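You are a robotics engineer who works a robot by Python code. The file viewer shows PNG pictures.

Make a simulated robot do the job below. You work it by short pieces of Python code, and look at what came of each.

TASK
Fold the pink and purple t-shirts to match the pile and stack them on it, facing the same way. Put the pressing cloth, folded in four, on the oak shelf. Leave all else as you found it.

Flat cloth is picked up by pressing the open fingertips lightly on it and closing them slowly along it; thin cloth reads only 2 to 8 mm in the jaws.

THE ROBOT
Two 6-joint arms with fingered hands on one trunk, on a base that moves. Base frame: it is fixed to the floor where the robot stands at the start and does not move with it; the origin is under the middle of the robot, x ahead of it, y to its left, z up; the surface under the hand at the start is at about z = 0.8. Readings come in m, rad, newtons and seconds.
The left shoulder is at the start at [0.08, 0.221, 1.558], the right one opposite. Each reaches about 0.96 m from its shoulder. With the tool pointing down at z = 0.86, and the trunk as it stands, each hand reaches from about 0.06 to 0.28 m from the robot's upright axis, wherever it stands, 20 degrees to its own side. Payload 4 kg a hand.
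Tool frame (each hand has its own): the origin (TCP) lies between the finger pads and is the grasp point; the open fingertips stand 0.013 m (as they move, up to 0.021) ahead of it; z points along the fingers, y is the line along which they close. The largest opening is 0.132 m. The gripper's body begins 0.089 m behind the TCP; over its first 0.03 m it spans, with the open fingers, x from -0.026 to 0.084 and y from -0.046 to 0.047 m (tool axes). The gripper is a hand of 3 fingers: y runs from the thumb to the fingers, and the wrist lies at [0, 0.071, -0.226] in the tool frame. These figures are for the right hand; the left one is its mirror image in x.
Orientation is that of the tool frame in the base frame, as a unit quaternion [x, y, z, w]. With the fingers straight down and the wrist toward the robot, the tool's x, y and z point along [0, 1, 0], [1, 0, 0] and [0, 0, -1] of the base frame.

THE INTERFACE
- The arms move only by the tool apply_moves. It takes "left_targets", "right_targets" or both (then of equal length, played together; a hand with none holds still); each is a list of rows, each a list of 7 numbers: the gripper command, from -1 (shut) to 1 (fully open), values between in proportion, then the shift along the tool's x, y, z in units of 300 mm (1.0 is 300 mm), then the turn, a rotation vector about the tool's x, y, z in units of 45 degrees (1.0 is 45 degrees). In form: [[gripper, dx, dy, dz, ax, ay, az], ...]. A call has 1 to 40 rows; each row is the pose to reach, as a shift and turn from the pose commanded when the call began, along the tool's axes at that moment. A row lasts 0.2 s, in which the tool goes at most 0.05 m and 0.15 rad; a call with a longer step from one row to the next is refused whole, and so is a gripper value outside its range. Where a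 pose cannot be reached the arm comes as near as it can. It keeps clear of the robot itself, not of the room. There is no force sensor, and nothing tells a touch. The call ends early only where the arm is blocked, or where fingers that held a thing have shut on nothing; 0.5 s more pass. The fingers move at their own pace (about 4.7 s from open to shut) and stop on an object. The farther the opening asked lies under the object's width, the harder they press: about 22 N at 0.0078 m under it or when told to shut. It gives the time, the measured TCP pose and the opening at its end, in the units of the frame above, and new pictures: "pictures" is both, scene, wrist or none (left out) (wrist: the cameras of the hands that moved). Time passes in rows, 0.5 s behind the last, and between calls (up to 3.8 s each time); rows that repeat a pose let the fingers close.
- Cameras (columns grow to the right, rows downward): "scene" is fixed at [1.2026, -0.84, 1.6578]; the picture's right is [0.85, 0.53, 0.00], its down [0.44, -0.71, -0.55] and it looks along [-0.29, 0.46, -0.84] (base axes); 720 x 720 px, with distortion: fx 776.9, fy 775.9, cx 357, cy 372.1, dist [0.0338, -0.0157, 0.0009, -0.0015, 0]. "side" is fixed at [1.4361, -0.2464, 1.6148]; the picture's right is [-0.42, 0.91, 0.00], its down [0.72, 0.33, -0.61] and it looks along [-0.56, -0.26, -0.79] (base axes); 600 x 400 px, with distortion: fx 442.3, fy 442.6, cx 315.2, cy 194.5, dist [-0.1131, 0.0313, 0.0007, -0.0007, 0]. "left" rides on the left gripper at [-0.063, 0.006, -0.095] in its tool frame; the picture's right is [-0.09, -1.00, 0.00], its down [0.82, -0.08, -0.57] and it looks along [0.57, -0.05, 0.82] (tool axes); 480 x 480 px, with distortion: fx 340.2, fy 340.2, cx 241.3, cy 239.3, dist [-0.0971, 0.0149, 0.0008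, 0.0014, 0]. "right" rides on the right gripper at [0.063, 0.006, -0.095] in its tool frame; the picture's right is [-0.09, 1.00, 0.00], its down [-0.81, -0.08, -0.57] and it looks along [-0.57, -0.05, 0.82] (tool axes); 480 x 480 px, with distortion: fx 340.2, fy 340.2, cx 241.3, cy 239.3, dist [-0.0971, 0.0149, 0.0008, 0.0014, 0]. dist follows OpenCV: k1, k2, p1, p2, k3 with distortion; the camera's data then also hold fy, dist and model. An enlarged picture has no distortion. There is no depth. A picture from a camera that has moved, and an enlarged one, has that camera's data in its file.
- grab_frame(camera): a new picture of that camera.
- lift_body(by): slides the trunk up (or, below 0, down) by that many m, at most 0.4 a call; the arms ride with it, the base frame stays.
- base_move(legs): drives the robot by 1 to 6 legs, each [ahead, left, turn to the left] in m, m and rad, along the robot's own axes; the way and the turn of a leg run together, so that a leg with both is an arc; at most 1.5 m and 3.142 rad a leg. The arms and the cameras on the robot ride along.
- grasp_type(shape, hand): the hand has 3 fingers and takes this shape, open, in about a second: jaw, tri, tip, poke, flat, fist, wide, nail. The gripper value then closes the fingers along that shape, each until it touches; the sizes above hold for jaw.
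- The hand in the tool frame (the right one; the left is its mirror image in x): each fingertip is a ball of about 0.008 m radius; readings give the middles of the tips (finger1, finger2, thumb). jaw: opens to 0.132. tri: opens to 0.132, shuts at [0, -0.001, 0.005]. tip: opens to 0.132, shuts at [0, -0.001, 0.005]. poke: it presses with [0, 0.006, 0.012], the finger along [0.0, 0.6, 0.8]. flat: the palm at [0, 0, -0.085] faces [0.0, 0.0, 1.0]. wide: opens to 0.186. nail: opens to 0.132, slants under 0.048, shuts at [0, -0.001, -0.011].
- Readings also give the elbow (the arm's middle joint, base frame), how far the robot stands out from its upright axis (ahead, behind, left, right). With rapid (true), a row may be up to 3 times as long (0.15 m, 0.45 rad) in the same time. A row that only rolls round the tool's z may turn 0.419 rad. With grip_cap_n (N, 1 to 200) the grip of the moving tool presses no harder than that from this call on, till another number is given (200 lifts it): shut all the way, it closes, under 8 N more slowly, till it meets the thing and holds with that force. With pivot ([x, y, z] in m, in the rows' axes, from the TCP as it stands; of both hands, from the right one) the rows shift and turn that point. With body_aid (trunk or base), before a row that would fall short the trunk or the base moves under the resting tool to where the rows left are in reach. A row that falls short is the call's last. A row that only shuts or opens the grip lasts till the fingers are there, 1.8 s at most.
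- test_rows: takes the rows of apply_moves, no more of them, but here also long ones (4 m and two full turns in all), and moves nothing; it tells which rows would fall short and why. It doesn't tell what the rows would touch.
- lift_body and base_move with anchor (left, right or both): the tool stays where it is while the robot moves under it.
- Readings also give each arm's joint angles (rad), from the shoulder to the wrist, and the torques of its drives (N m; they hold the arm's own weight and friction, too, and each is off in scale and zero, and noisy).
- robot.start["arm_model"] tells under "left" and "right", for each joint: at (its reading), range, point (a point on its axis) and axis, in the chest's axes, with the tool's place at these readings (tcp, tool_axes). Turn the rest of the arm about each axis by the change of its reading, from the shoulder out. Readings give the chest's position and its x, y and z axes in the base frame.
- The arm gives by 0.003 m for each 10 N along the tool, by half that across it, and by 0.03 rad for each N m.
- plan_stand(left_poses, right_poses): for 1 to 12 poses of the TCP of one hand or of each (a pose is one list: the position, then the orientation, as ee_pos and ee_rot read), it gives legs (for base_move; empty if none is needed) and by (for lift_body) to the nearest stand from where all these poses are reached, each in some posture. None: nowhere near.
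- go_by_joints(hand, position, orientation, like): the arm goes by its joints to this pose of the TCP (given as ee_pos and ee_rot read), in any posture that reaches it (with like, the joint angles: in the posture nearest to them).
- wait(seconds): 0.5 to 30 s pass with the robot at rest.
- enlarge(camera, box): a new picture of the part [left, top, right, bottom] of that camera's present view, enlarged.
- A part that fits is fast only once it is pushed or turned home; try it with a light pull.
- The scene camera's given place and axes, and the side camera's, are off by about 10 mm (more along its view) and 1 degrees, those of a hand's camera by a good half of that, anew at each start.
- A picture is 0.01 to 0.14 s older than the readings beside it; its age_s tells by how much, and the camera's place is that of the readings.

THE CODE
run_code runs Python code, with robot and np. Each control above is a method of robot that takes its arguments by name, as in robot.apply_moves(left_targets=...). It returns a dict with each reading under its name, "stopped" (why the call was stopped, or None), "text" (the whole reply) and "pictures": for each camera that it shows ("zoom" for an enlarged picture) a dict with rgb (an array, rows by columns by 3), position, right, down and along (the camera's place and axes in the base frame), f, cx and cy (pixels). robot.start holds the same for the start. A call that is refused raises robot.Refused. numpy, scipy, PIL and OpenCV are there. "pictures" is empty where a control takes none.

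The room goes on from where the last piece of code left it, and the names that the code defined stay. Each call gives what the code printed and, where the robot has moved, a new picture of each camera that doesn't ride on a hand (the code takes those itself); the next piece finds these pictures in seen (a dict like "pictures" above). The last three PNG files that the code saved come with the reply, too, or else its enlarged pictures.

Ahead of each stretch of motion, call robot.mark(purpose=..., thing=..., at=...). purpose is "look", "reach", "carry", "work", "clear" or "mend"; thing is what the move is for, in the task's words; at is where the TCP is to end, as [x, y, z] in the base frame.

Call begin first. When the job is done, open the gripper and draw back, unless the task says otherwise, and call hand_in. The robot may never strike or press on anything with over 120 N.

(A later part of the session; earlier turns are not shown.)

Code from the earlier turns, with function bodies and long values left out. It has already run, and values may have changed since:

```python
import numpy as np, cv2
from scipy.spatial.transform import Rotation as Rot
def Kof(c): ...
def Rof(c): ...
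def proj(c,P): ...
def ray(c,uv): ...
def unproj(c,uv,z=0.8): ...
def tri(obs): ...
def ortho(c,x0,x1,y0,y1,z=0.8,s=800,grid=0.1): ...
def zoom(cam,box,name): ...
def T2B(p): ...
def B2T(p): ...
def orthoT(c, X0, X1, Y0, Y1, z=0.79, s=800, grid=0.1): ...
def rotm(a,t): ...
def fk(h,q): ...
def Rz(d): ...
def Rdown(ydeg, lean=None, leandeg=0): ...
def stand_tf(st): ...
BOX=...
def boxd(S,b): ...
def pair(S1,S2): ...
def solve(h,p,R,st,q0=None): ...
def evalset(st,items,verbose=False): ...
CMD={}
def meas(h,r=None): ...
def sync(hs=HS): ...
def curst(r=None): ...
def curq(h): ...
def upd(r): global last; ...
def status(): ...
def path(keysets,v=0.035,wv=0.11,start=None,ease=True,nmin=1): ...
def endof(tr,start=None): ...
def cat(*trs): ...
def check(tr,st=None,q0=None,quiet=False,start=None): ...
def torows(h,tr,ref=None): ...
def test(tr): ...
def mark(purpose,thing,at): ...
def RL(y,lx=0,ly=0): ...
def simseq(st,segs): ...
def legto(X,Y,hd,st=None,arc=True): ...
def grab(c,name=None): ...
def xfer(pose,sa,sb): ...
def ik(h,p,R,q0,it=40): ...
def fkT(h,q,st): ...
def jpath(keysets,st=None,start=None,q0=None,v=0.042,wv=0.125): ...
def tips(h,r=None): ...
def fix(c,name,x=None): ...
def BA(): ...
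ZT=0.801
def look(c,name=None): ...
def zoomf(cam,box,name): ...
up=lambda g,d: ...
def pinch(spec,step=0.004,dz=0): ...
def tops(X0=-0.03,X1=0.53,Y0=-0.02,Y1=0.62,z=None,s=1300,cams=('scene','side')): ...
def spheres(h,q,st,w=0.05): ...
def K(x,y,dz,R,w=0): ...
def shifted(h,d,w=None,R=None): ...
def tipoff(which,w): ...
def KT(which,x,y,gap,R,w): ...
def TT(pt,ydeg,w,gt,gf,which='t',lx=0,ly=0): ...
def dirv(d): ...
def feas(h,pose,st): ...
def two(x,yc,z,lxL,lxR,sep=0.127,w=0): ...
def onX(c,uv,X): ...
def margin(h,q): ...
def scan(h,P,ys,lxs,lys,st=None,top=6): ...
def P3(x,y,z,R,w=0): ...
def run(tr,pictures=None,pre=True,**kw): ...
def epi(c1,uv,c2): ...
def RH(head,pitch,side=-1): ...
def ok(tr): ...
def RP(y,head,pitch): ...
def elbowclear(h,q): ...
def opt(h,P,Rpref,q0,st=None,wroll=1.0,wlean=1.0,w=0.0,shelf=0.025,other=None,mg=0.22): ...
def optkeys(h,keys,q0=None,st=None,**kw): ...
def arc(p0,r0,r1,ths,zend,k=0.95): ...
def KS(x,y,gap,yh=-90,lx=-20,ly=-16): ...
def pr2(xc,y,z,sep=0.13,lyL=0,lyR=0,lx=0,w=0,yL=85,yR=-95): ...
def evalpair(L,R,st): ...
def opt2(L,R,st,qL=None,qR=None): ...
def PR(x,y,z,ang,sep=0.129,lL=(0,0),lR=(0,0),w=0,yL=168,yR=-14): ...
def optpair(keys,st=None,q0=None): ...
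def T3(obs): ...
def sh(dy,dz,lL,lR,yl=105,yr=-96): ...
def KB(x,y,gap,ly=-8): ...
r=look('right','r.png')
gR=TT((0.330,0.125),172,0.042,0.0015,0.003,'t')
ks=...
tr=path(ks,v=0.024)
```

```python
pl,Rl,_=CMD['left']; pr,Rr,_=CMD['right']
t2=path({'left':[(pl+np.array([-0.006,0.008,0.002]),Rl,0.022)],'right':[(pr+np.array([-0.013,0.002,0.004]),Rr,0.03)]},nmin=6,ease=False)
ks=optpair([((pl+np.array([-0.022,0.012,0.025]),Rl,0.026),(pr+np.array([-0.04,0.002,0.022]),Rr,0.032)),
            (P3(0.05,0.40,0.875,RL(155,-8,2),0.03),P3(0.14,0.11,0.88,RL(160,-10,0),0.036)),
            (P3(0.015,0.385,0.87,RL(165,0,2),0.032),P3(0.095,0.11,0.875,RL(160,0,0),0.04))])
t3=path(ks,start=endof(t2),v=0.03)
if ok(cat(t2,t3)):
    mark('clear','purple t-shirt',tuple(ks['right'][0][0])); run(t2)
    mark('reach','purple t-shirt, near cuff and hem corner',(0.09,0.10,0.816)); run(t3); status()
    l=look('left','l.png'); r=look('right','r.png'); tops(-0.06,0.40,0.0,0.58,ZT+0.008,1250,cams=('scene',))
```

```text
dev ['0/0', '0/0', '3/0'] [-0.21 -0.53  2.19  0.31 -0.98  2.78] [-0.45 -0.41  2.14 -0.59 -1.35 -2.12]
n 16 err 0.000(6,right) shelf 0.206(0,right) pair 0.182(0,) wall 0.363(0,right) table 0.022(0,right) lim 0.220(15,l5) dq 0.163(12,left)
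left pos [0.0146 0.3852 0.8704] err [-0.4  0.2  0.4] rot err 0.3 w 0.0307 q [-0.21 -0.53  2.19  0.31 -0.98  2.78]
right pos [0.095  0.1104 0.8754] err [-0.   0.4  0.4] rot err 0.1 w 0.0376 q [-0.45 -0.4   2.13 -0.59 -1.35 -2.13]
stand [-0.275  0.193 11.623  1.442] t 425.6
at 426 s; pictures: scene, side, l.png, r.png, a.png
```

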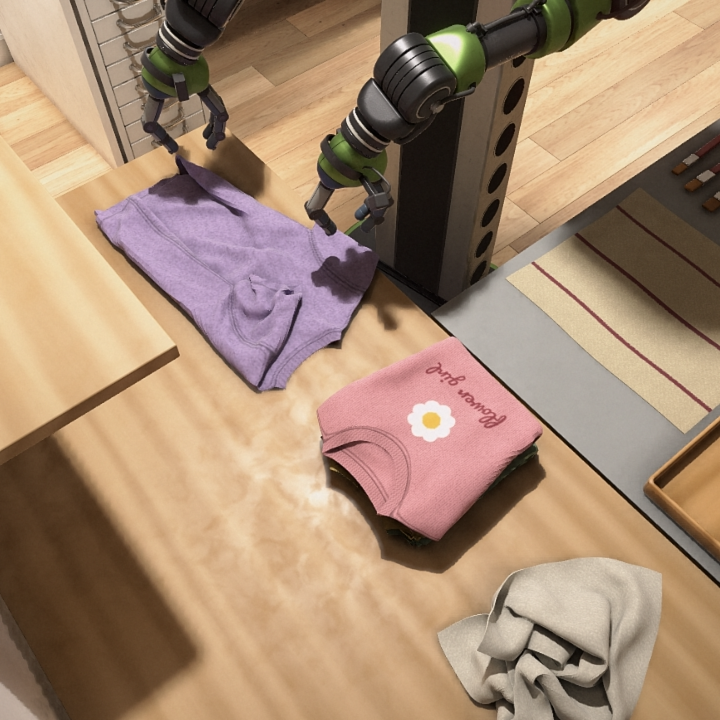

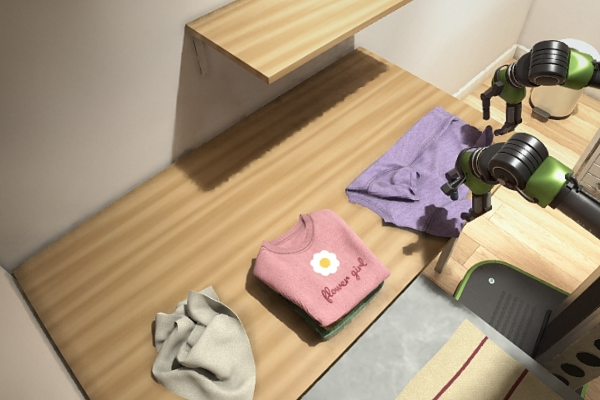

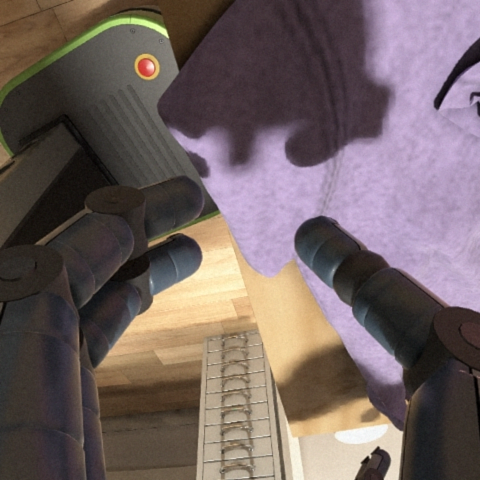

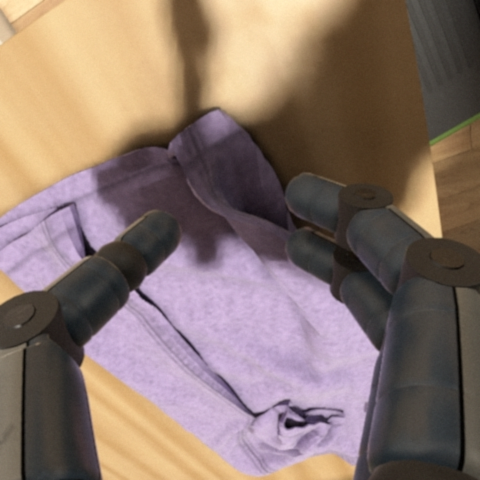

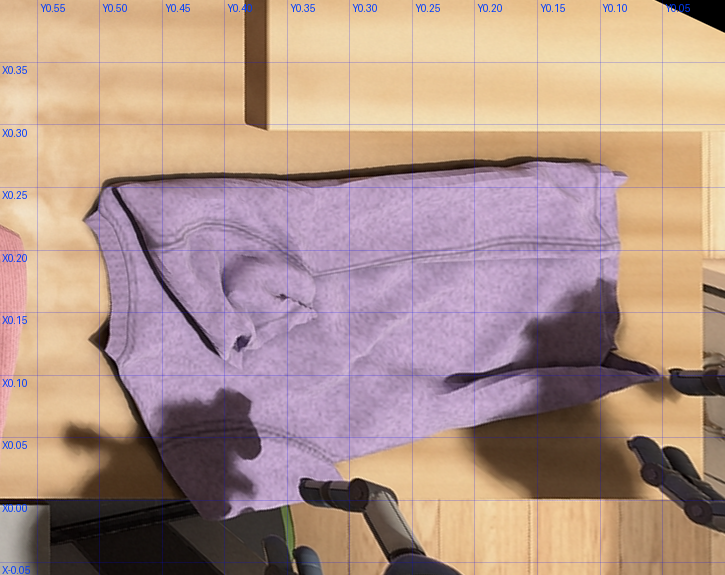

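```python
za=zoomf('scene',[160,140,260,240],'z1.png'); zb=zoomf('right',[140,80,340,280],'z2.png'); zc=zoomf('side',[450,105,520,175],'z3.png')
s=look('scene'); r=look('right'); l=look('left')
print('corner',T3([(r,(218,108)),(s,(178,156))]))
print('hem fold',T3([(r,(170,150)),(s,(181,172))]))
print('cuff top',T3([(l,(157,106)),(s,(378,255))]))
```

```text
corner ([0.0972, 0.0736, 0.8217], [0.0083, 0.0083])
hem fold ([0.119, 0.0894, 0.8118], [0.0043, 0.0043])
cuff top ([-0.0129, 0.4212, 0.8174], [0.0025, 0.0025])
at 426 s; pictures: z1.png, z2.png, z3.png
```

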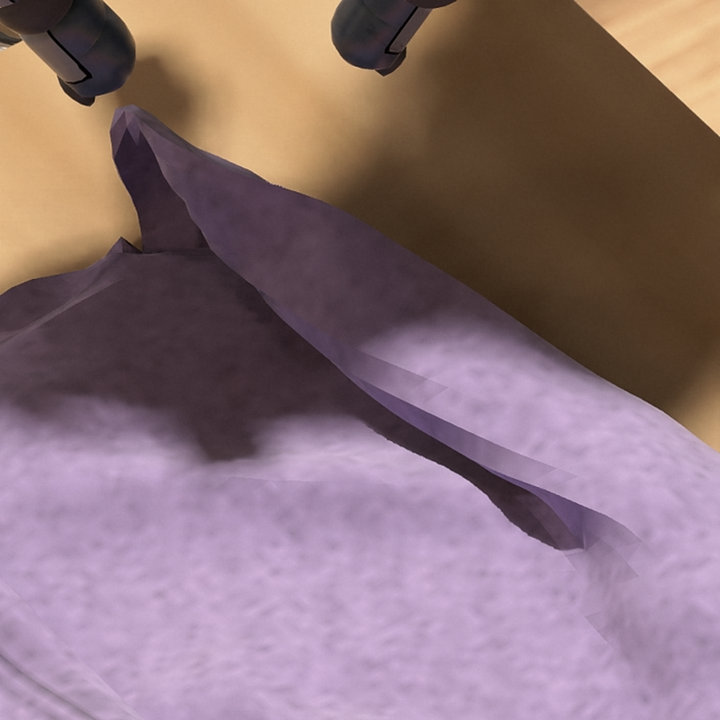

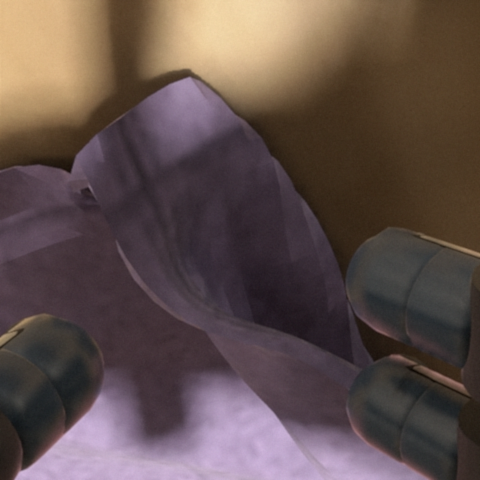

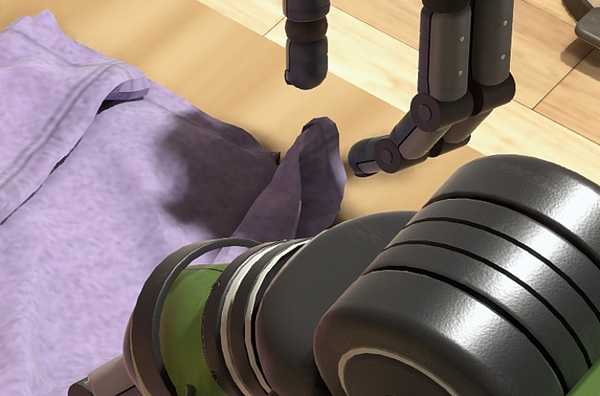

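```python
E=[B2T(unproj(r,uv,0.805))[0] for uv in ((218,110),(255,147),(287,210))]; print(np.round(E,3).tolist())
print('ridge top',T3([(r,(172,148)),(s,(178,156))]))
print([B2T(unproj(l,uv,0.806))[0].round(3).tolist() for uv in ((157,106),(208,190),(240,255),(272,276))])
```

```text
[[0.093, 0.081, 0.805], [0.084, 0.106, 0.805], [0.082, 0.149, 0.805]]
ridge top ([0.1118, 0.0825, 0.8349], [0.0018, 0.0018])
[[-0.018, 0.42, 0.806], [-0.008, 0.372, 0.806], [-0.001, 0.324, 0.806], [0.015, 0.302, 0.806]]
at 426 s; pictures: none, as the robot has not moved
```

```python
gL=TT((0.024,0.376),165,0.032,0.001,0.002,'t')
gR=TT((0.114,0.104),170,0.032,0.004,0.001,'t')
tr=path({'left':[up(gL,0.03),up(gL,0.015),gL],'right':[(gR[0]+np.array([-0.026,0,0.042]),RL(165,-4,0),0.034),(gR[0]+np.array([-0.012,0,0.018]),gR[1],0.032),gR]},v=0.016)
if ok(tr):
    run(tr); status()
    look('right','r0.png')
    run(pinch({'left':-0.8,'right':-0.8}),grip_cap_n=18); status()
    look('left','l.png'); look('right','r.png')
```

```text
n 8 err 0.000(3,left) shelf 0.248(0,right) pair 0.172(3,) wall 0.473(7,right) table 0.026(7,left) lim 0.000(3,l5) dq 0.092(2,left)
left pos [0.0013 0.3815 0.8176] err [ 0.3 -0.6  2.6] rot err 0.6 w 0.0315 q [-0.35 -0.52  2.05  0.1  -0.87  2.99]
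right pos [0.0904 0.1084 0.8166] err [0.1 0.3 0.6] rot err 0.2 w 0.0338 q [-0.45 -0.45  1.99 -0.6  -1.07 -2.14]
stand [-0.275  0.193 11.623  1.443] t 427.9
left pos [0.0115 0.379  0.8148] err [-0.3 -0.3 -0.2] rot err 0.2 w 0.0101 q [-0.36 -0.48  2.02  0.09 -0.88  3.  ]
right pos [0.1013 0.1068 0.8166] err [0.  0.5 0.6] rot err 0.2 w 0.0057 q [-0.42 -0.43  1.97 -0.58 -1.06 -2.18]
stand [-0.275  0.193 11.623  1.443] t 431.2
at 431 s; pictures: scene, side, r0.png, l.png, r.png
```

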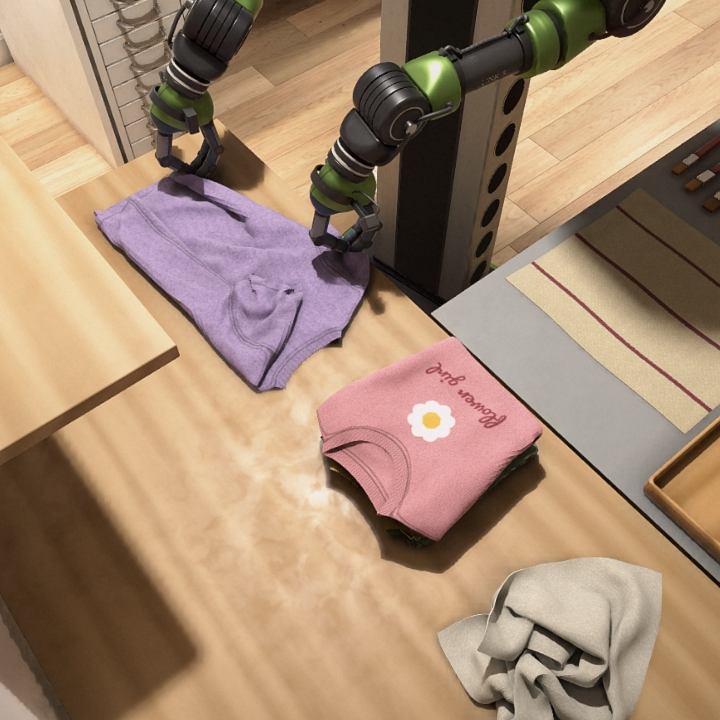

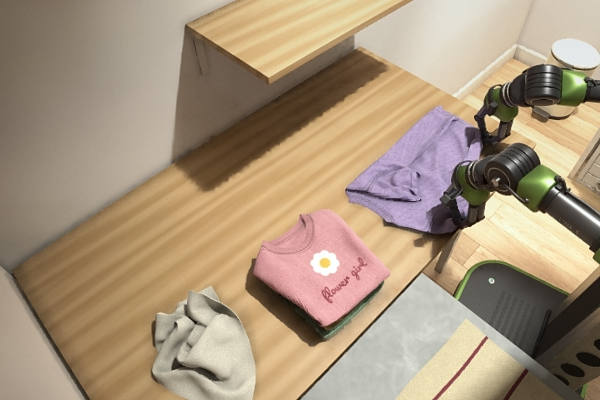

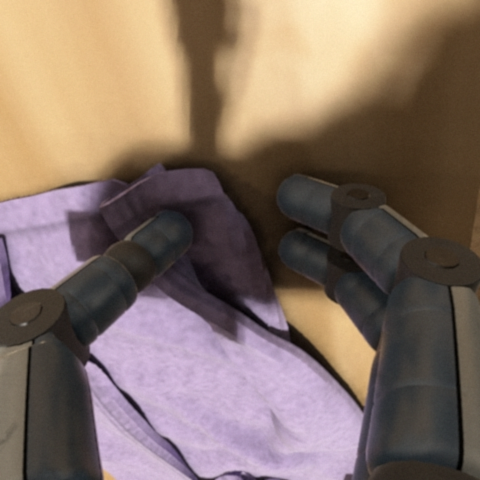

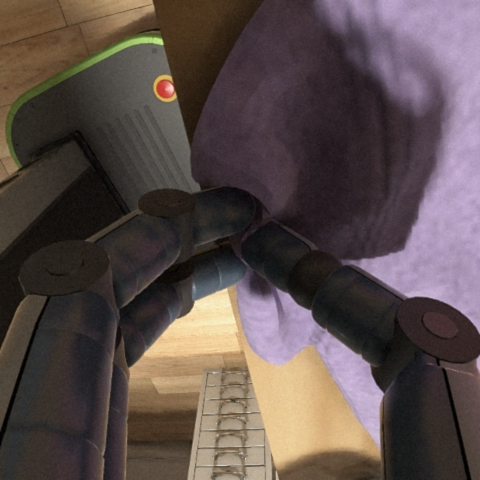

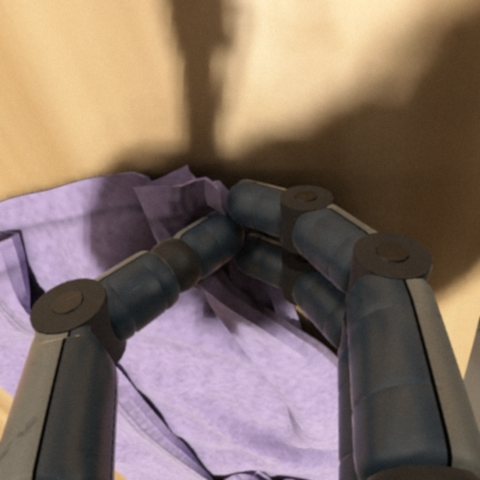

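```python
ks=optpair([(P3(0.014,0.379,0.838,RL(155,0,0)),P3(0.075,0.105,0.838,RL(168,-4,0))),(P3(0.028,0.379,0.862,RL(152,2,0)),P3(0.052,0.104,0.84,RL(168,-6,0))),
            (P3(0.09,0.38,0.897,RL(155,6,0)),P3(0.088,0.104,0.864,RL(168,4,0))),(P3(0.142,0.381,0.866,RL(160,14,0)),P3(0.12,0.104,0.848,RL(168,14,0))),(P3(0.178,0.381,0.836,RL(162,22,0)),P3(0.142,0.104,0.829,RL(168,22,0)))])
tr=path(ks,v=0.024)
if ok(tr):
    mark('work','purple t-shirt, fold the near side in',(0.178,0.381,0.836)); run(tr); status()
    look('left','l.png'); look('right','r.png'); tops(-0.06,0.40,0.0,0.58,ZT+0.008,1250,cams=('scene',))
```

```text
dev ['0/0', '0/0', '0/0', '4/0', '6/0'] [-0.23  0.16  1.49  0.28 -1.36  2.78] [-0.17 -0.11  1.78 -0.24 -1.44 -2.58]
n 13 err 0.000(12,right) shelf 0.116(12,left) pair 0.176(0,) wall 0.358(12,left) table 0.024(12,right) lim 0.038(0,l5) dq 0.140(5,right)
left pos [0.1784 0.381  0.8358] err [ 0.4 -0.  -0.2] rot err 0.2 w 0.0099 q [-0.23  0.16  1.49  0.28 -1.37  2.78]
right pos [0.1425 0.1044 0.8292] err [0.5 0.4 0.2] rot err 0.1 w 0.0046 q [-0.18 -0.11  1.79 -0.24 -1.44 -2.58]
stand [-0.275  0.193 11.623  1.442] t 434.4
at 435 s; pictures: scene, side, l.png, r.png, a.png
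```

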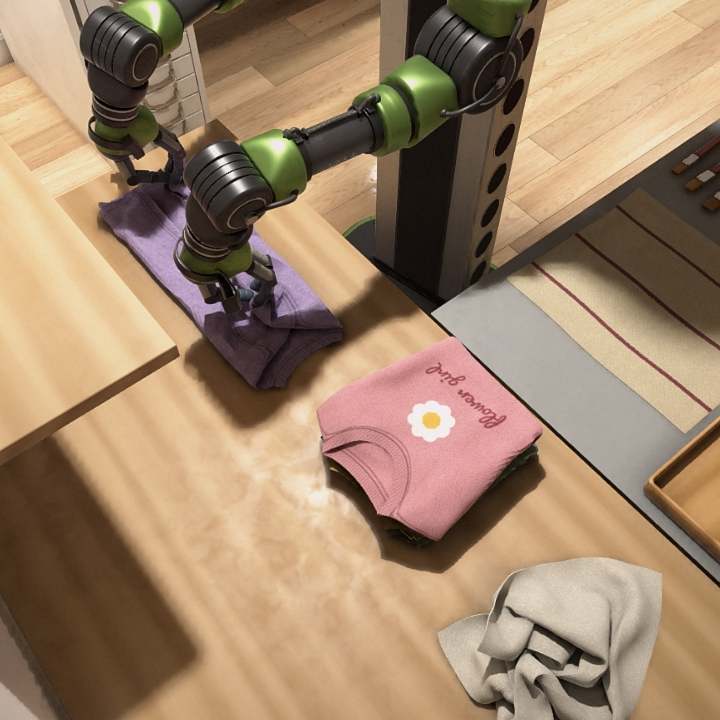

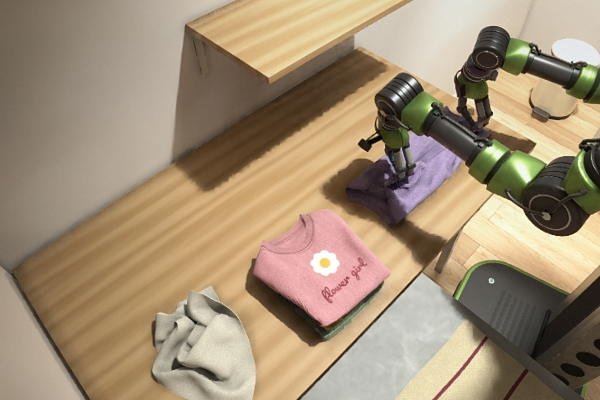

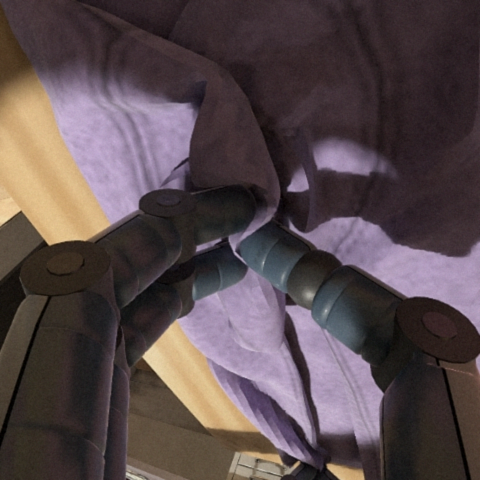

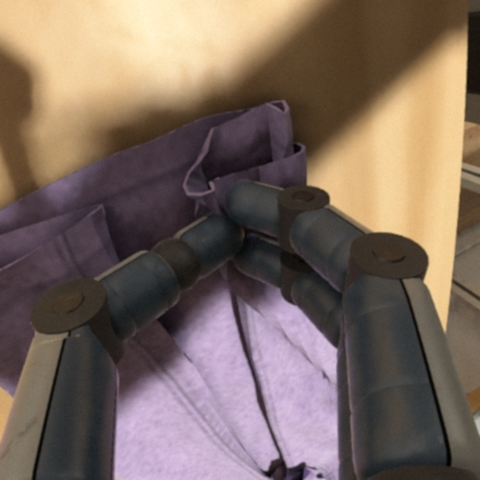

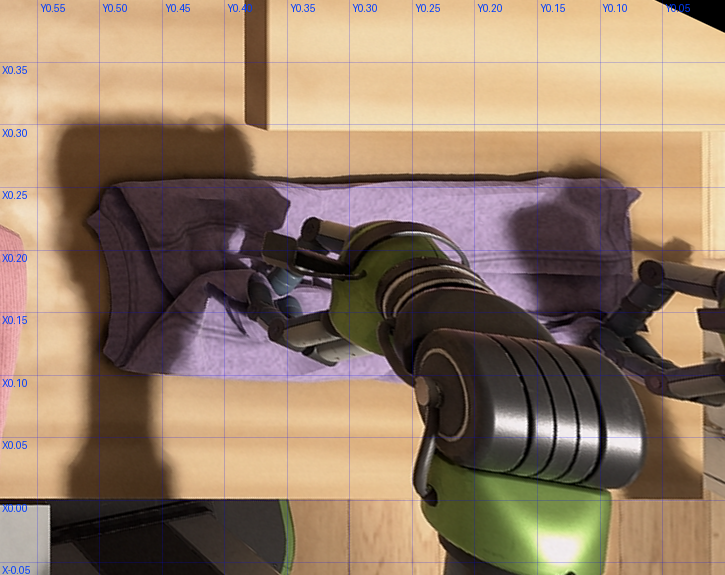

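```python
r=look('right')
print([B2T(unproj(r,uv,z))[0].round(3).tolist() for uv,z in (((287,100),0.806),((305,146),0.812),((335,350),0.812),((100,206),0.81),((0,210),0.805))])
zoomf('right',[160,70,340,250],'z1.png')
```

```text
[[0.101, 0.072, 0.806], [0.1, 0.091, 0.812], [0.107, 0.223, 0.812], [0.183, 0.08, 0.81], [0.215, 0.068, 0.805]]
at 435 s; pictures: z1.png
```

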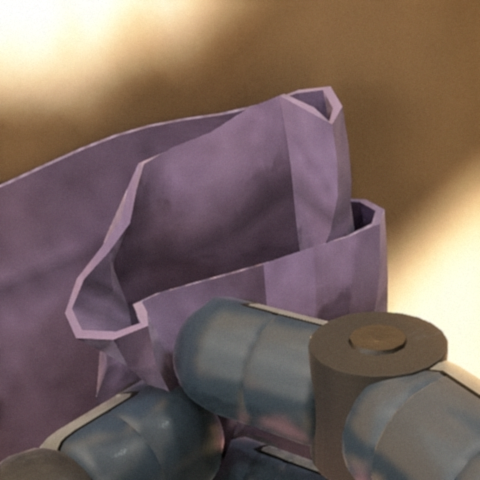

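```python
pl,Rl,_=CMD['left']; pr,Rr,_=CMD['right']
t1=path({'left':[(pl+np.array([-0.012,0,0.012]),Rl,0),(pl+np.array([-0.02,0,0.0]),Rl,0)],'right':[(pr+np.array([-0.012,0,0.008]),Rr,0),(pr+np.array([-0.02,0,0]),Rr,0)]},v=0.012,ease=False)
e=endof(t1); pl=e['left'][0]; pr=e['right'][0]
t2=path({'left':[(pl+np.array([0.012,-0.003,0.002]),Rl,0.028)],'right':[(pr+np.array([0.011,-0.002,0.002]),Rr,0.024)]},nmin=6,ease=False,start=e)
e=endof(t2)
ks=optpair([((pl+np.array([0.05,-0.008,0.002]),RL(158,10,0),0.028),(pr+np.array([0.035,-0.004,0.008]),RL(166,14,0),0.026)),
            ((pl+np.array([0.085,-0.012,0.02]),RL(155,4,0),0.028),(pr+np.array([0.04,0.0,0.04]),RL(160,4,0),0.028)),
            (P3(0.25,0.44,0.90,RL(120,-6,6),0.03),P3(0.14,0.2,0.92,RL(135,-8,-14),0.03))])
t3=path(ks,start=e,v=0.028)
if ok(cat(t1,t2,t3)):
    run(t1); mark('clear','purple t-shirt',tuple(ks['left'][1][0])); run(cat(t2,t3)); status()
    look('left','l.png'); tops(0.0,0.36,0.0,0.58,ZT+0.01,1300)
```

```text
dev ['1/0', '0/0', '0/0'] [ 0.02  0.18  1.6   0.78 -1.46  1.9 ] [-0.55 -0.22  2.11 -0.61 -1.61 -1.62]
n 21 err 0.000(9,left) shelf 0.096(20,left) pair 0.172(13,) wall 0.308(20,left) table 0.024(2,right) lim 0.206(1,l5) dq 0.138(16,left)
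left pos [0.2506 0.4404 0.8993] err [ 0.6  0.4 -0.7] rot err 0.2 w 0.0296 q [ 0.02  0.18  1.6   0.78 -1.47  1.9 ]
right pos [0.1408 0.2009 0.92  ] err [0.8 0.9 0. ] rot err 0.2 w 0.0296 q [-0.55 -0.21  2.11 -0.61 -1.6  -1.62]
stand [-0.275  0.193 11.623  1.442] t 440.4
at 440 s; pictures: scene, side, l.png, a.png, b.png
```

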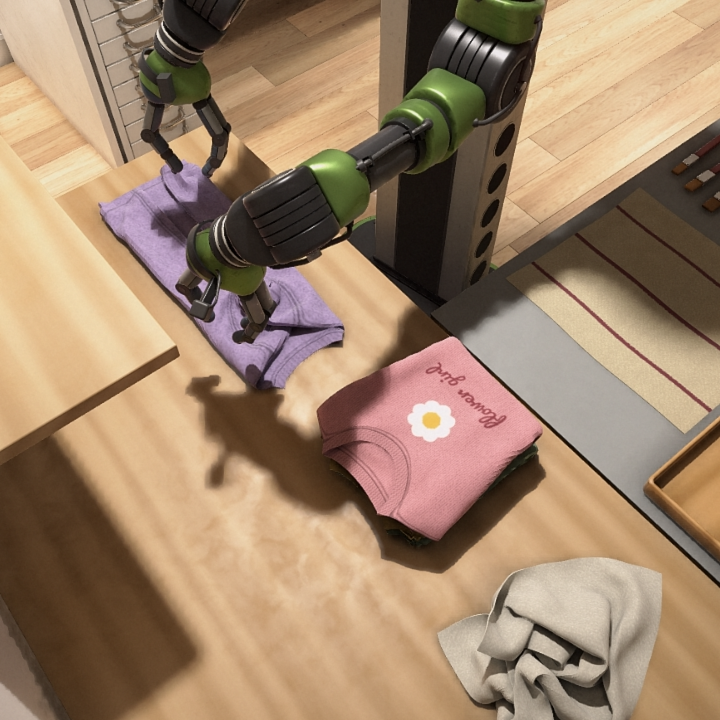

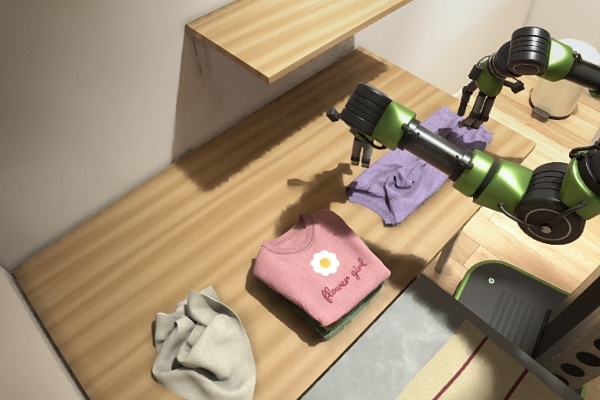

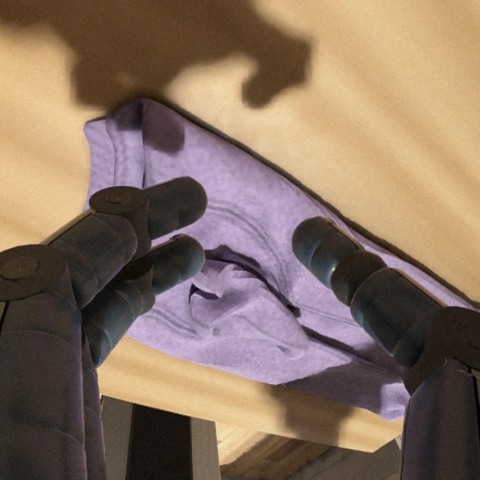

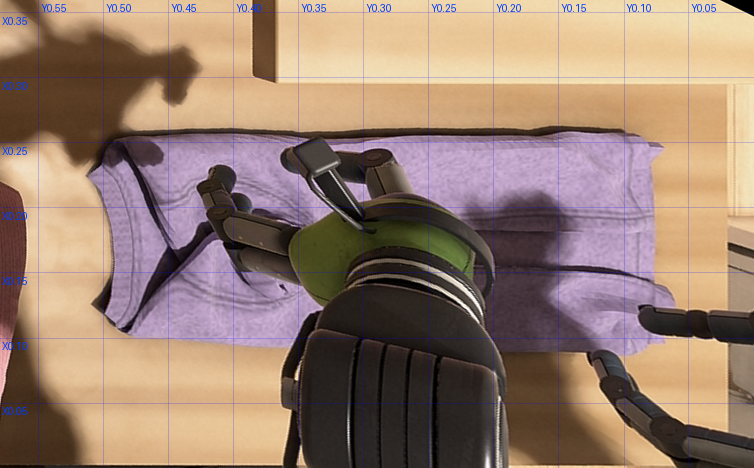

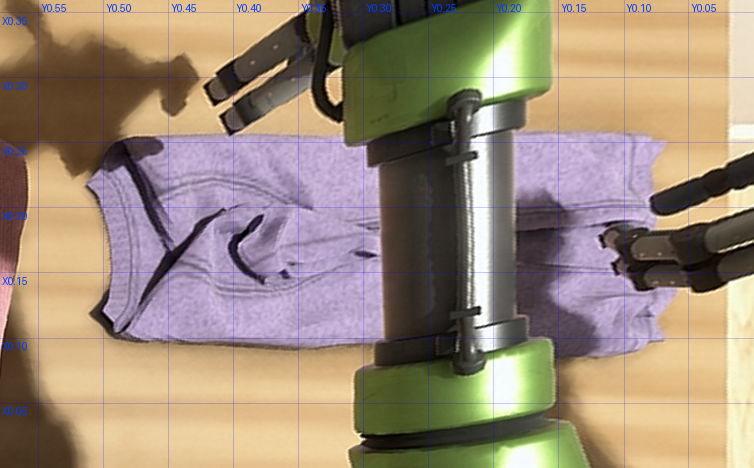

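```python
za=zoomf('left',[150,200,350,400],'z1.png'); zb=zoomf('side',[335,135,445,235],'z2.png')
```

```text
at 440 s; pictures: z1.png, z2.png
```

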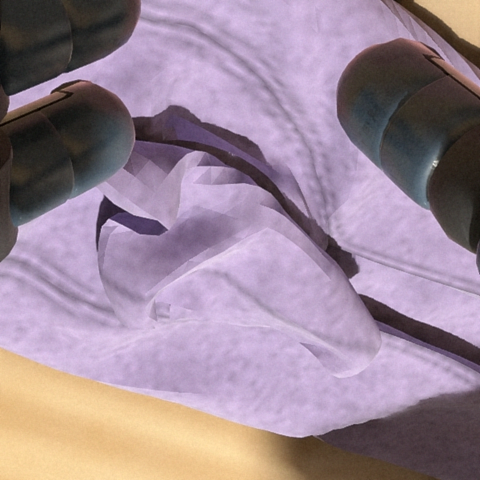

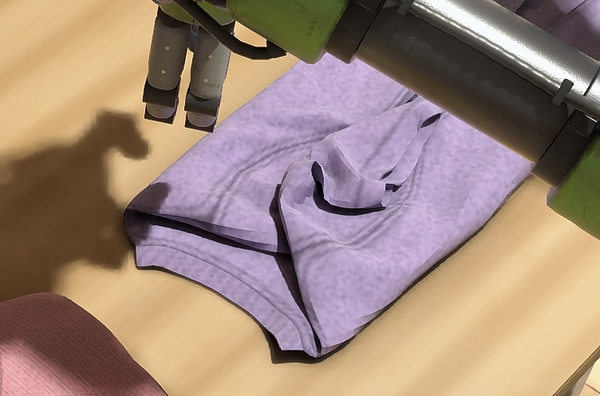

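```python
def resamp(t,n):
    m=len(t); idx=np.linspace(1,m,n); out=[]; 
    return out
def pad(tr):
    n=max(len(t) for t in tr.values()); return {h:t+[t[-1]]*(n-len(t)) for h,t in tr.items()}
def run2(tr,**kw):
    n=len(next(iter(tr.values()))); i0=0; r=None
    while i0<n:
        i=i0
        while i<n and i-i0<40 and all(Rot.from_matrix(CMD[h][1].T@t[i][1]).magnitude()<2.5 for h,t in tr.items()): i+=1
        r=run({h:t[i0:i] for h,t in tr.items()},**kw); i0=i
    return r
wl=0.012
def KB(x,y,gap,lx=2): return KT('t',x,y,gap,RL(150,lx,0),wl)
tl=path({'left':[P3(0.17,0.40,0.885,RL(140,-2,2),0.018),KB(0.112,0.372,0.032),KB(0.122,0.368,0.012),KB(0.17,0.364,0.013),KB(0.235,0.36,0.012),KB(0.262,0.36,0.02),P3(0.26,0.40,0.87,RL(125,0,2),0.025),P3(0.245,0.47,0.875,RL(92,2,0),0.044)]},v=0.022)
trr=jpath({'right':[P3(0.11,0.16,0.925,RL(-92,-10,-4),0.044)]},wv=0.14,v=0.045)
tr=pad({'left':tl['left'],'right':trr['right']}); print(len(tl['left']),len(trr['right']))
P=np.array([t[0] for t in tr['right']]); print(P.min(0).round(3),P.max(0).round(3))
q,res=check(tr)
if res['err']<1e-3 and res['pair']>0.01:
    mark('work','purple t-shirt, smooth the cuff',(0.245,0.36,0.826)); run2(tr); status()
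    look('left','l.png'); zoomf('side',[335,135,445,235],'z2.png'); tops(0.0,0.36,0.0,0.58,ZT+0.01,1300,cams=('scene',))
```

```text
27 32
[0.11  0.149 0.92 ] [0.217 0.242 0.969]
n 32 err 0.000(0,right) shelf 0.060(26,left) pair 0.065(7,) wall 0.283(23,left) table 0.037(14,left) lim 0.207(26,l4) dq 0.134(17,left)
left pos [0.2453 0.4697 0.875 ] err [ 0.3 -0.3 -0. ] rot err 0.2 w 0.0435 q [ 0.03  0.34  1.33  0.7  -1.8   1.52]
right pos [0.1109 0.1608 0.9251] err [0.9 0.8 0.1] rot err 0.1 w 0.042 q [-0.14 -0.37  2.23  0.66 -1.42  1.93]
stand [-0.275  0.193 11.623  1.442] t 447.9
at 448 s; pictures: scene, side, l.png, z2.png, a.png
```

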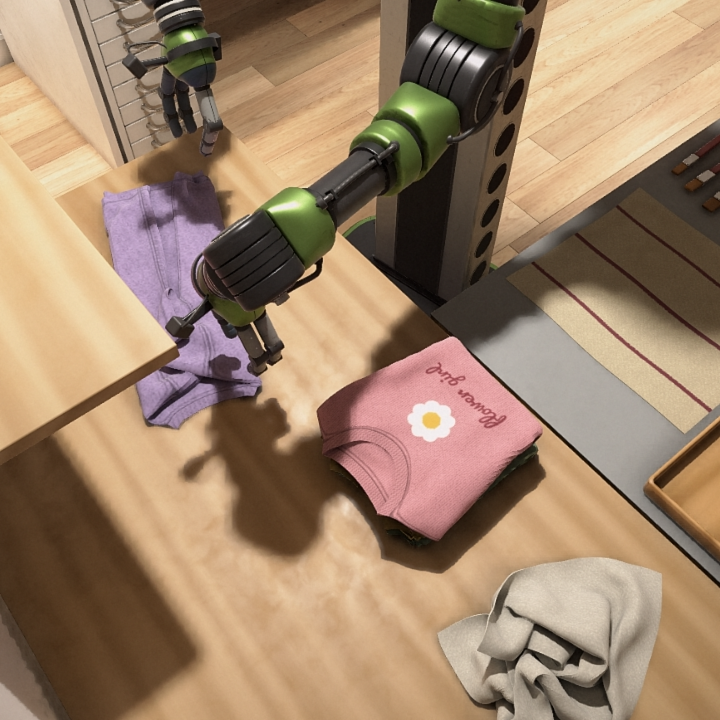

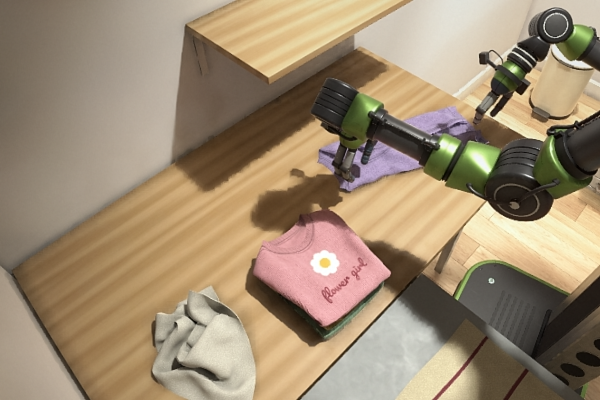

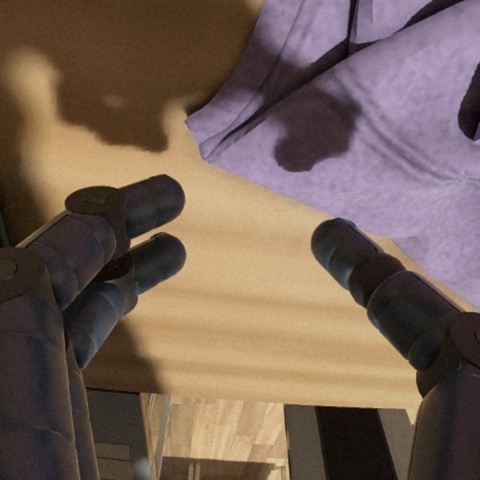

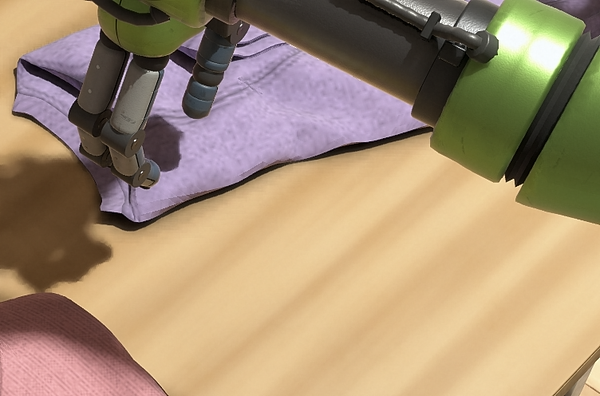

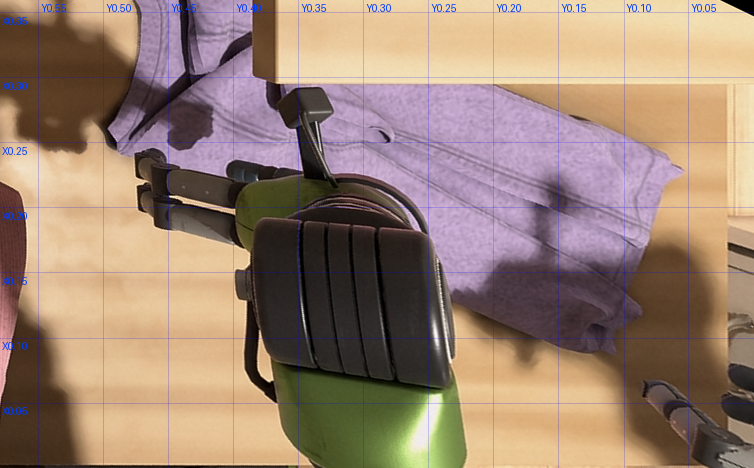

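```python
tops(0.05,0.48,0.02,0.56,ZT+0.01,1400); look('right','r.png')
```

```text
at 448 s; pictures: a.png, b.png, r.png
```

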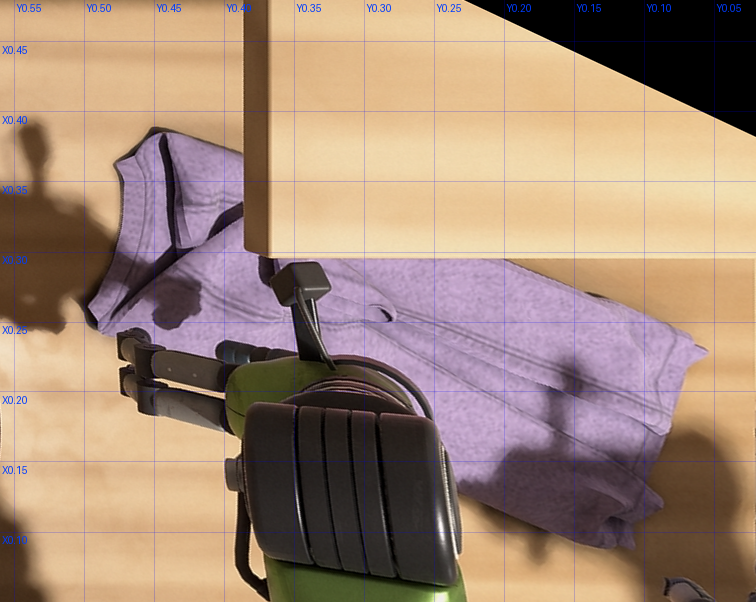

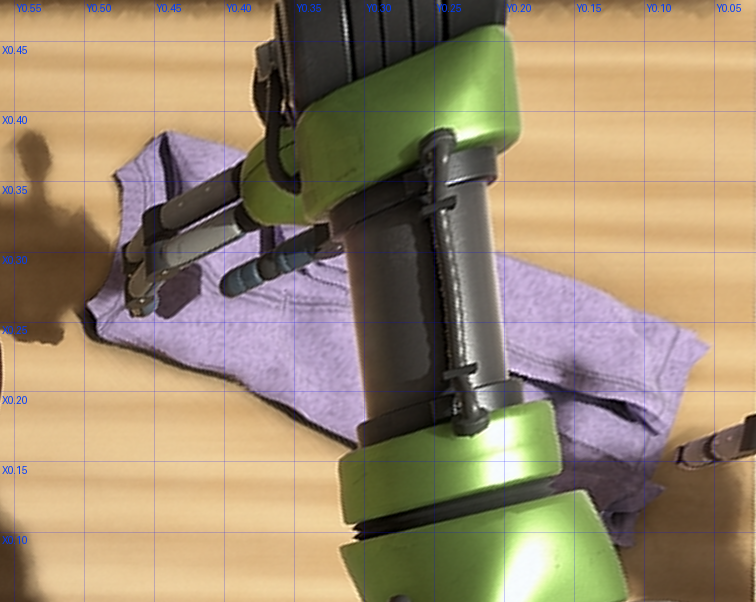

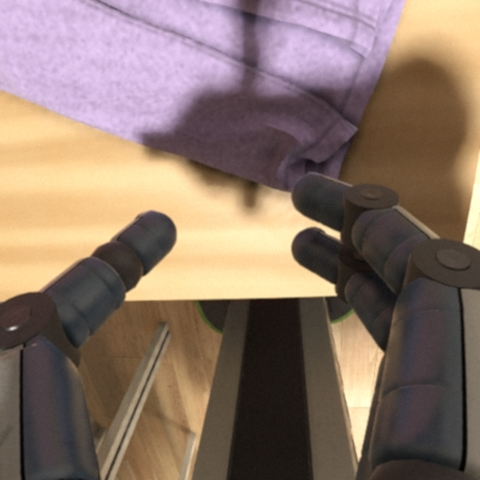

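```python
u=dirv(69); vv=dirv(-21)
pn=np.array([0.244,0.487])+vv*0.012-u*0.038; pf=np.array([0.386,0.447])-vv*0.013-u*0.032
print(pn.round(3),pf.round(3),np.linalg.norm(pn-pf).round(3))
st=curst()
for lR,lL in ((-8,0),(-14,-6),(-20,-10),(-16,-4)):
    gR=TT(pn,-111,0.044,0.001,0.0035,'f',lx=lR); gL=TT(pf,69,0.044,0.0035,0.001,'t',lx=lL)
    print(lR,lL,evalpair(gL,gR,st))
```

```text
[0.242 0.447] [0.362 0.422] 0.123
-8 0 Xl
-14 -6 Xl
-20 -10 Xl
-16 -4 Xl
at 448 s; pictures: none, as the robot has not moved
```

```python
hc=np.array([0.163,0.092])
for ang in (69,76,83,90):
    Rm=Rz(ang-69)[:2,:2]; a=hc+Rm@(pn-hc); b=hc+Rm@(pf-hc); out=[]
    for lR,lL,dy in ((-10,3,0),(-14,0,8),(-16,-6,15)):
        gR=TT(a,ang-180+dy,0.044,0.001,0.0035,'f',lx=lR); gL=TT(b,ang+dy,0.044,0.0035,0.001,'t',lx=lL)
        out.append(evalpair(gL,gR,st)+'|'+feas('left',gL,st))
    print(ang,a.round(3),b.round(3),out)
```

```text
69 [0.242 0.447] [0.362 0.422] ['Xl|X2', 'Xl|X2', 'Xl|X2']
76 [0.198 0.454] [0.321 0.444] ['Xl|X2', '0.46,0.49,p2,s19,e149|0.46/2', '0.52,0.65,p-21,s40,e143|0.52/4']
83 [0.153 0.456] [0.277 0.46 ] ['0.33,0.40,p-13,s36,e130|0.33/4', '0.38,0.56,p-15,s56,e121|0.38/4', '0.49,0.71,p-18,s86,e117|0.49/4']
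90 [0.109 0.452] [0.231 0.471] ['0.27,0.46,p-15,s83,e105|0.27/4', '0.36,0.62,p-10,s107,e98|0.36/4', '0.49,0.77,p-9,s138,e96|0.49/4']
at 448 s; pictures: none, as the robot has not moved
```

```python
def pairinfo(L,R,st):
    ql,el=solve('left',L[0],L[1],st); qr,er=solve('right',R[0],R[1],st)
    if el>1e-3 or er>1e-3: return None
    Sl=spheres('left',ql,st,L[2]); Sr=spheres('right',qr,st,R[2])
    D=np.linalg.norm(Sl[:,None,:3]-Sr[None,:,:3],axis=2)-Sl[:,None,3]-Sr[None,:,3]; i,j=np.unravel_index(D.argmin(),D.shape)
    return round(D.min()*1000),int(i),int(j),round(min(margin('left',ql),margin('right',qr)),2),round(1000*min(boxd(Sl,BOX['shelf']),boxd(Sr,BOX['shelf'])))
res=[]
for ang in (80,90):
    Rm=Rz(ang-69)[:2,:2]; a=hc+Rm@(pn-hc); b=hc+Rm@(pf-hc)
    for lR in (-12,-20):
        for lL in (4,10,16):
            for dR in (-15,0,15):
                for dL in (0,15):
                    gR=TT(a,ang-180+dR,0.044,0.001,0.0035,'f',lx=lR); gL=TT(b,ang+dL,0.044,0.0035,0.001,'t',lx=lL)
                    p=pairinfo(gL,gR,st)
                    if p: res.append((p,ang,lR,lL,dR,dL))
res.sort(key=lambda x:-min(x[0][0],x[0][4])); 
for x in res[:10]: print(x)
print(len(spheres('left',curq('left'),st,0)))
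```

```text
((19, 9, 14, np.float64(0.39), 20), 80, -20, 4, 15, 0)
((17, 9, 14, np.float64(0.47), 21), 80, -20, 10, 15, 15)
((8, 9, 14, np.float64(0.39), 20), 80, -12, 4, 15, 0)
((8, 9, 14, np.float64(0.27), 20), 80, -20, 4, 0, 0)
((8, 8, 14, np.float64(0.24), 44), 90, -20, 16, 15, 0)
((7, 9, 14, np.float64(0.47), 21), 80, -12, 10, 15, 15)
((6, 9, 14, np.float64(0.27), 21), 80, -20, 10, 0, 15)
((1, 9, 14, np.float64(0.35), 20), 80, -12, 4, 0, 0)
((0, 8, 14, np.float64(0.24), 44), 90, -12, 16, 15, 0)
((-1, 9, 14, np.float64(0.35), 21), 80, -12, 10, 0, 15)
25
at 448 s; pictures: none, as the robot has not moved
```

```python
for cz in (1.442,1.39):
  st=(*curst()[:3],cz); res=[]
  for lL in (-4,-10):
    for lR in (-6,-12,-18):
        for dR in (0,15):
            for dL in (0,15):
                gL=TT(pn,69+dL,0.044,0.0035,0.001,'t',lx=lL); gR=TT(pf,-111+dR,0.044,0.001,0.0035,'f',lx=lR)
                p=pairinfo(gL,gR,st)
                if p: res.append((p,lL,lR,dL,dR))
  res.sort(key=lambda x:-min(x[0][0],x[0][4],x[0][3]*100)); print(cz,len(res))
  for x in res[:4]: print(x)
  for lyL,lyR in ((-15,-25),(0,-25),(-25,-30)):
      print('end',pairinfo(P3(0.115,0.135,0.832,RL(75,-12,lyL),0.03),P3(0.232,0.10,0.832,RL(-105,0,lyR),0.03),st))
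```

```text
1.442 0
end (21, 17, 16, np.float64(0.51), 125)
end (39, 17, 16, np.float64(0.51), 125)
end (16, 17, 16, np.float64(0.48), 134)
1.39 12
((-16, 17, 16, np.float64(0.24), 41), -10, -18, 15, 0)
((-18, 17, 16, np.float64(0.24), 26), -10, -12, 15, 15)
((-22, 17, 16, np.float64(0.1), 41), -10, -18, 0, 0)
((-26, 17, 16, np.float64(0.1), 26), -10, -12, 0, 15)
end (21, 17, 16, np.float64(0.44), 125)
end (39, 17, 16, np.float64(0.44), 125)
end (16, 17, 16, np.float64(0.42), 134)
at 448 s; pictures: none, as the robot has not moved
```

```python
g0=TT((0.288,0.418),95,0.044,0.0055,0.0055,'m',lx=-3); g1=TT((0.183,0.443),112,0.044,0.0055,0.0055,'m',lx=-3)
t1=path({'left':[up(g0,0.03),g0]},v=0.022)
t2=path({'left':[g1]},start=endof(t1),v=0.02)
t3=path({'left':[up(g1,0.025),P3(0.245,0.475,0.88,RL(88,4,0),0.044)],'right':[P3(0.105,0.24,0.91,RL(-86,-12,-4),0.044),P3(0.12,0.40,0.885,RL(-80,-18,-6),0.044)]},start=endof(cat(t1,t2)),v=0.035)
ta=cat(t1,t2)
if ok(ta):
    mark('mend','purple t-shirt, square the strip',tuple(g1[0])); run(ta); status()
    if ok(t3):
        mark('reach','purple t-shirt, shoulders',(0.13,0.475,0.817)); run(t3)
        l=look('left','l.png'); r=look('right','r.png'); tops(0.02,0.40,0.02,0.58,ZT+0.01,1300,cams=('scene',))
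```

```text
n 15 err 0.000(6,left) shelf 0.040(2,left) pair 0.177(14,) wall 0.254(3,left) table 0.031(8,left) lim 0.225(0,l4) dq 0.087(9,left)
left pos [0.1833 0.4423 0.8198] err [ 0.4 -0.5  0.5] rot err 0.3 w 0.0439 q [-0.02  0.04  1.57  0.66 -1.44  1.73]
right pos [0.111  0.1607 0.9252] err [1.  0.7 0.2] rot err 0.2 w 0.042 q [-0.14 -0.36  2.23  0.66 -1.42  1.93]
stand [-0.275  0.193 11.623  1.443] t 451.4
n 9 err 0.000(0,left) shelf 0.047(8,left) pair 0.052(8,) wall 0.284(8,left) table 0.034(0,left) lim 0.139(8,l4) dq 0.119(2,right)
at 454 s; pictures: scene, side, l.png, r.png, a.png
```

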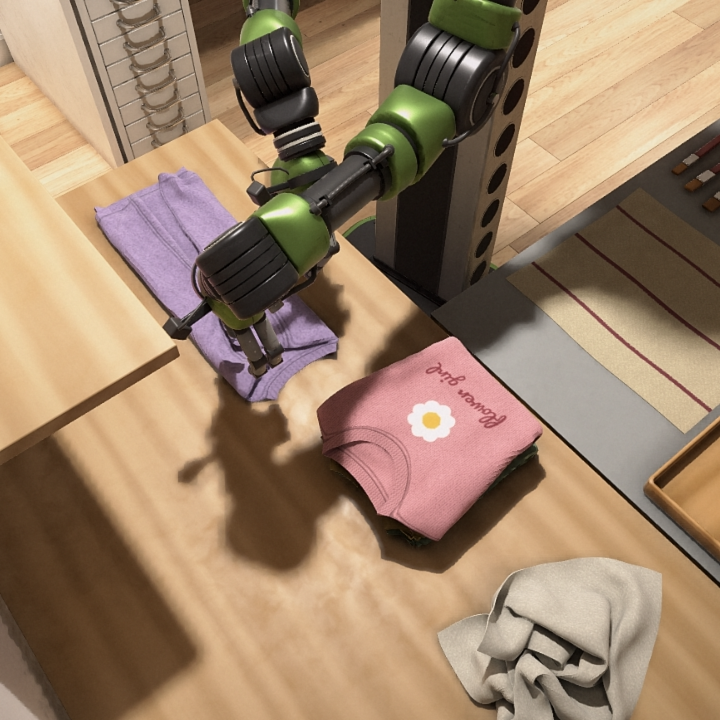

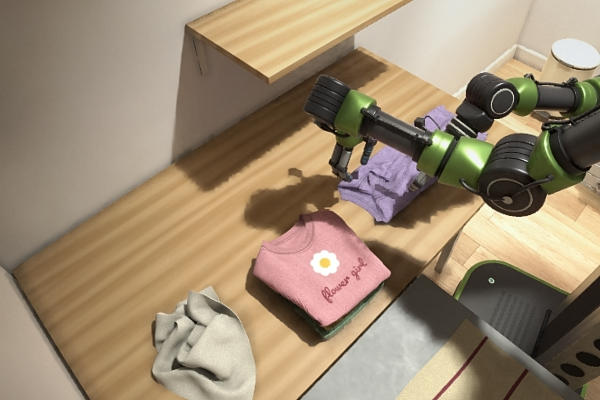

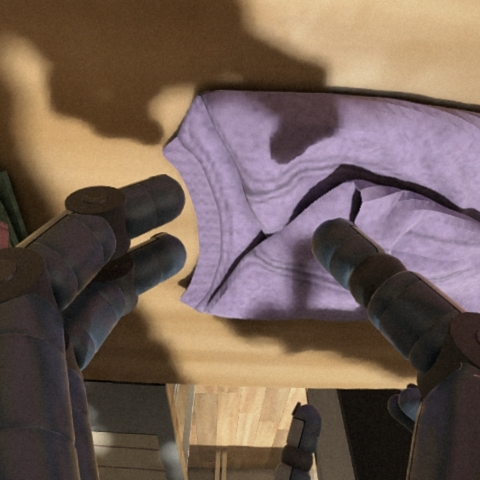

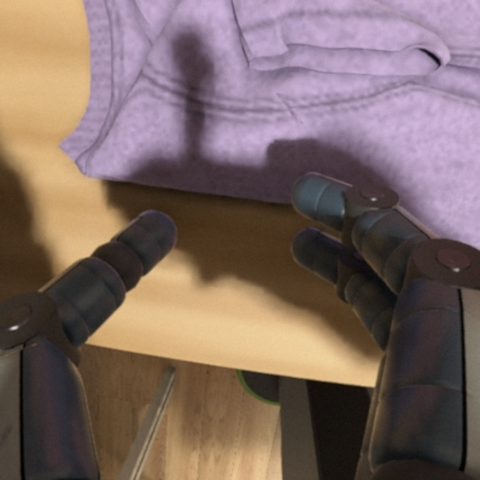

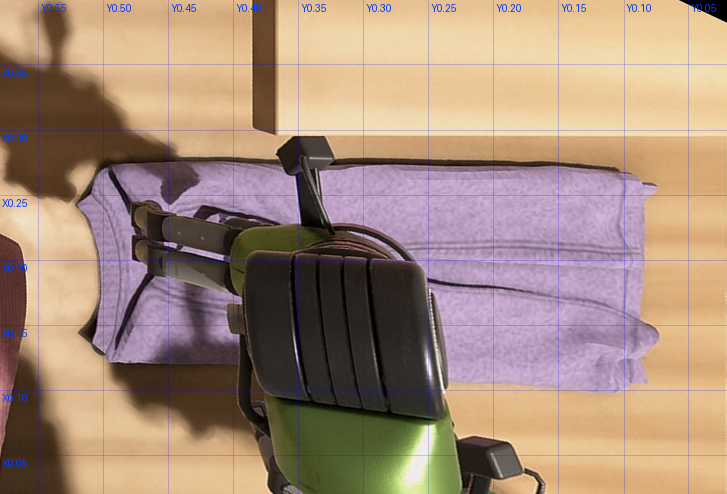

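```python
st=curst()
for lR,lL,yr,yl in ((-14,8,-77,92),(-15,10,-74,98),(-12,10,-74,90)):
    gR=TT((0.142,0.456),yr,0.044,0.001,0.003,'f',lx=lR); gL=TT((0.260,0.457),yl,0.044,0.0035,0.001,'t',lx=lL); print(pairinfo(gL,gR,st))
gR=TT((0.142,0.456),-74,0.044,0.001,0.003,'f',lx=-15); gL=TT((0.260,0.457),92,0.044,0.0035,0.001,'t',lx=9)
tr=path({'left':[(gL[0]+np.array([-0.004,0,0.025]),RL(92,6,1),0.044),gL],'right':[(gR[0]+np.array([-0.002,-0.012,0.028]),RL(-76,-17,-4),0.044),gR]},v=0.022)
good=ok(tr)
if good:
    run(tr); status()
    look('left','l0.png')
    run(pinch({'left':-0.6,'right':0.6}),grip_cap_n=18); status()
    look('left','l.png'); look('right','r.png')
```

```text
(-8, 9, 14, np.float64(0.33), 46)
(-5, 9, 14, np.float64(0.36), 48)
(-4, 9, 14, np.float64(0.32), 38)
n 8 err 0.000(1,left) shelf 0.040(5,left) pair -0.004(7,) wall 0.261(7,left) table 0.024(7,right) lim 0.142(0,l4) dq 0.104(5,right)
at 454 s; pictures: scene, side
```

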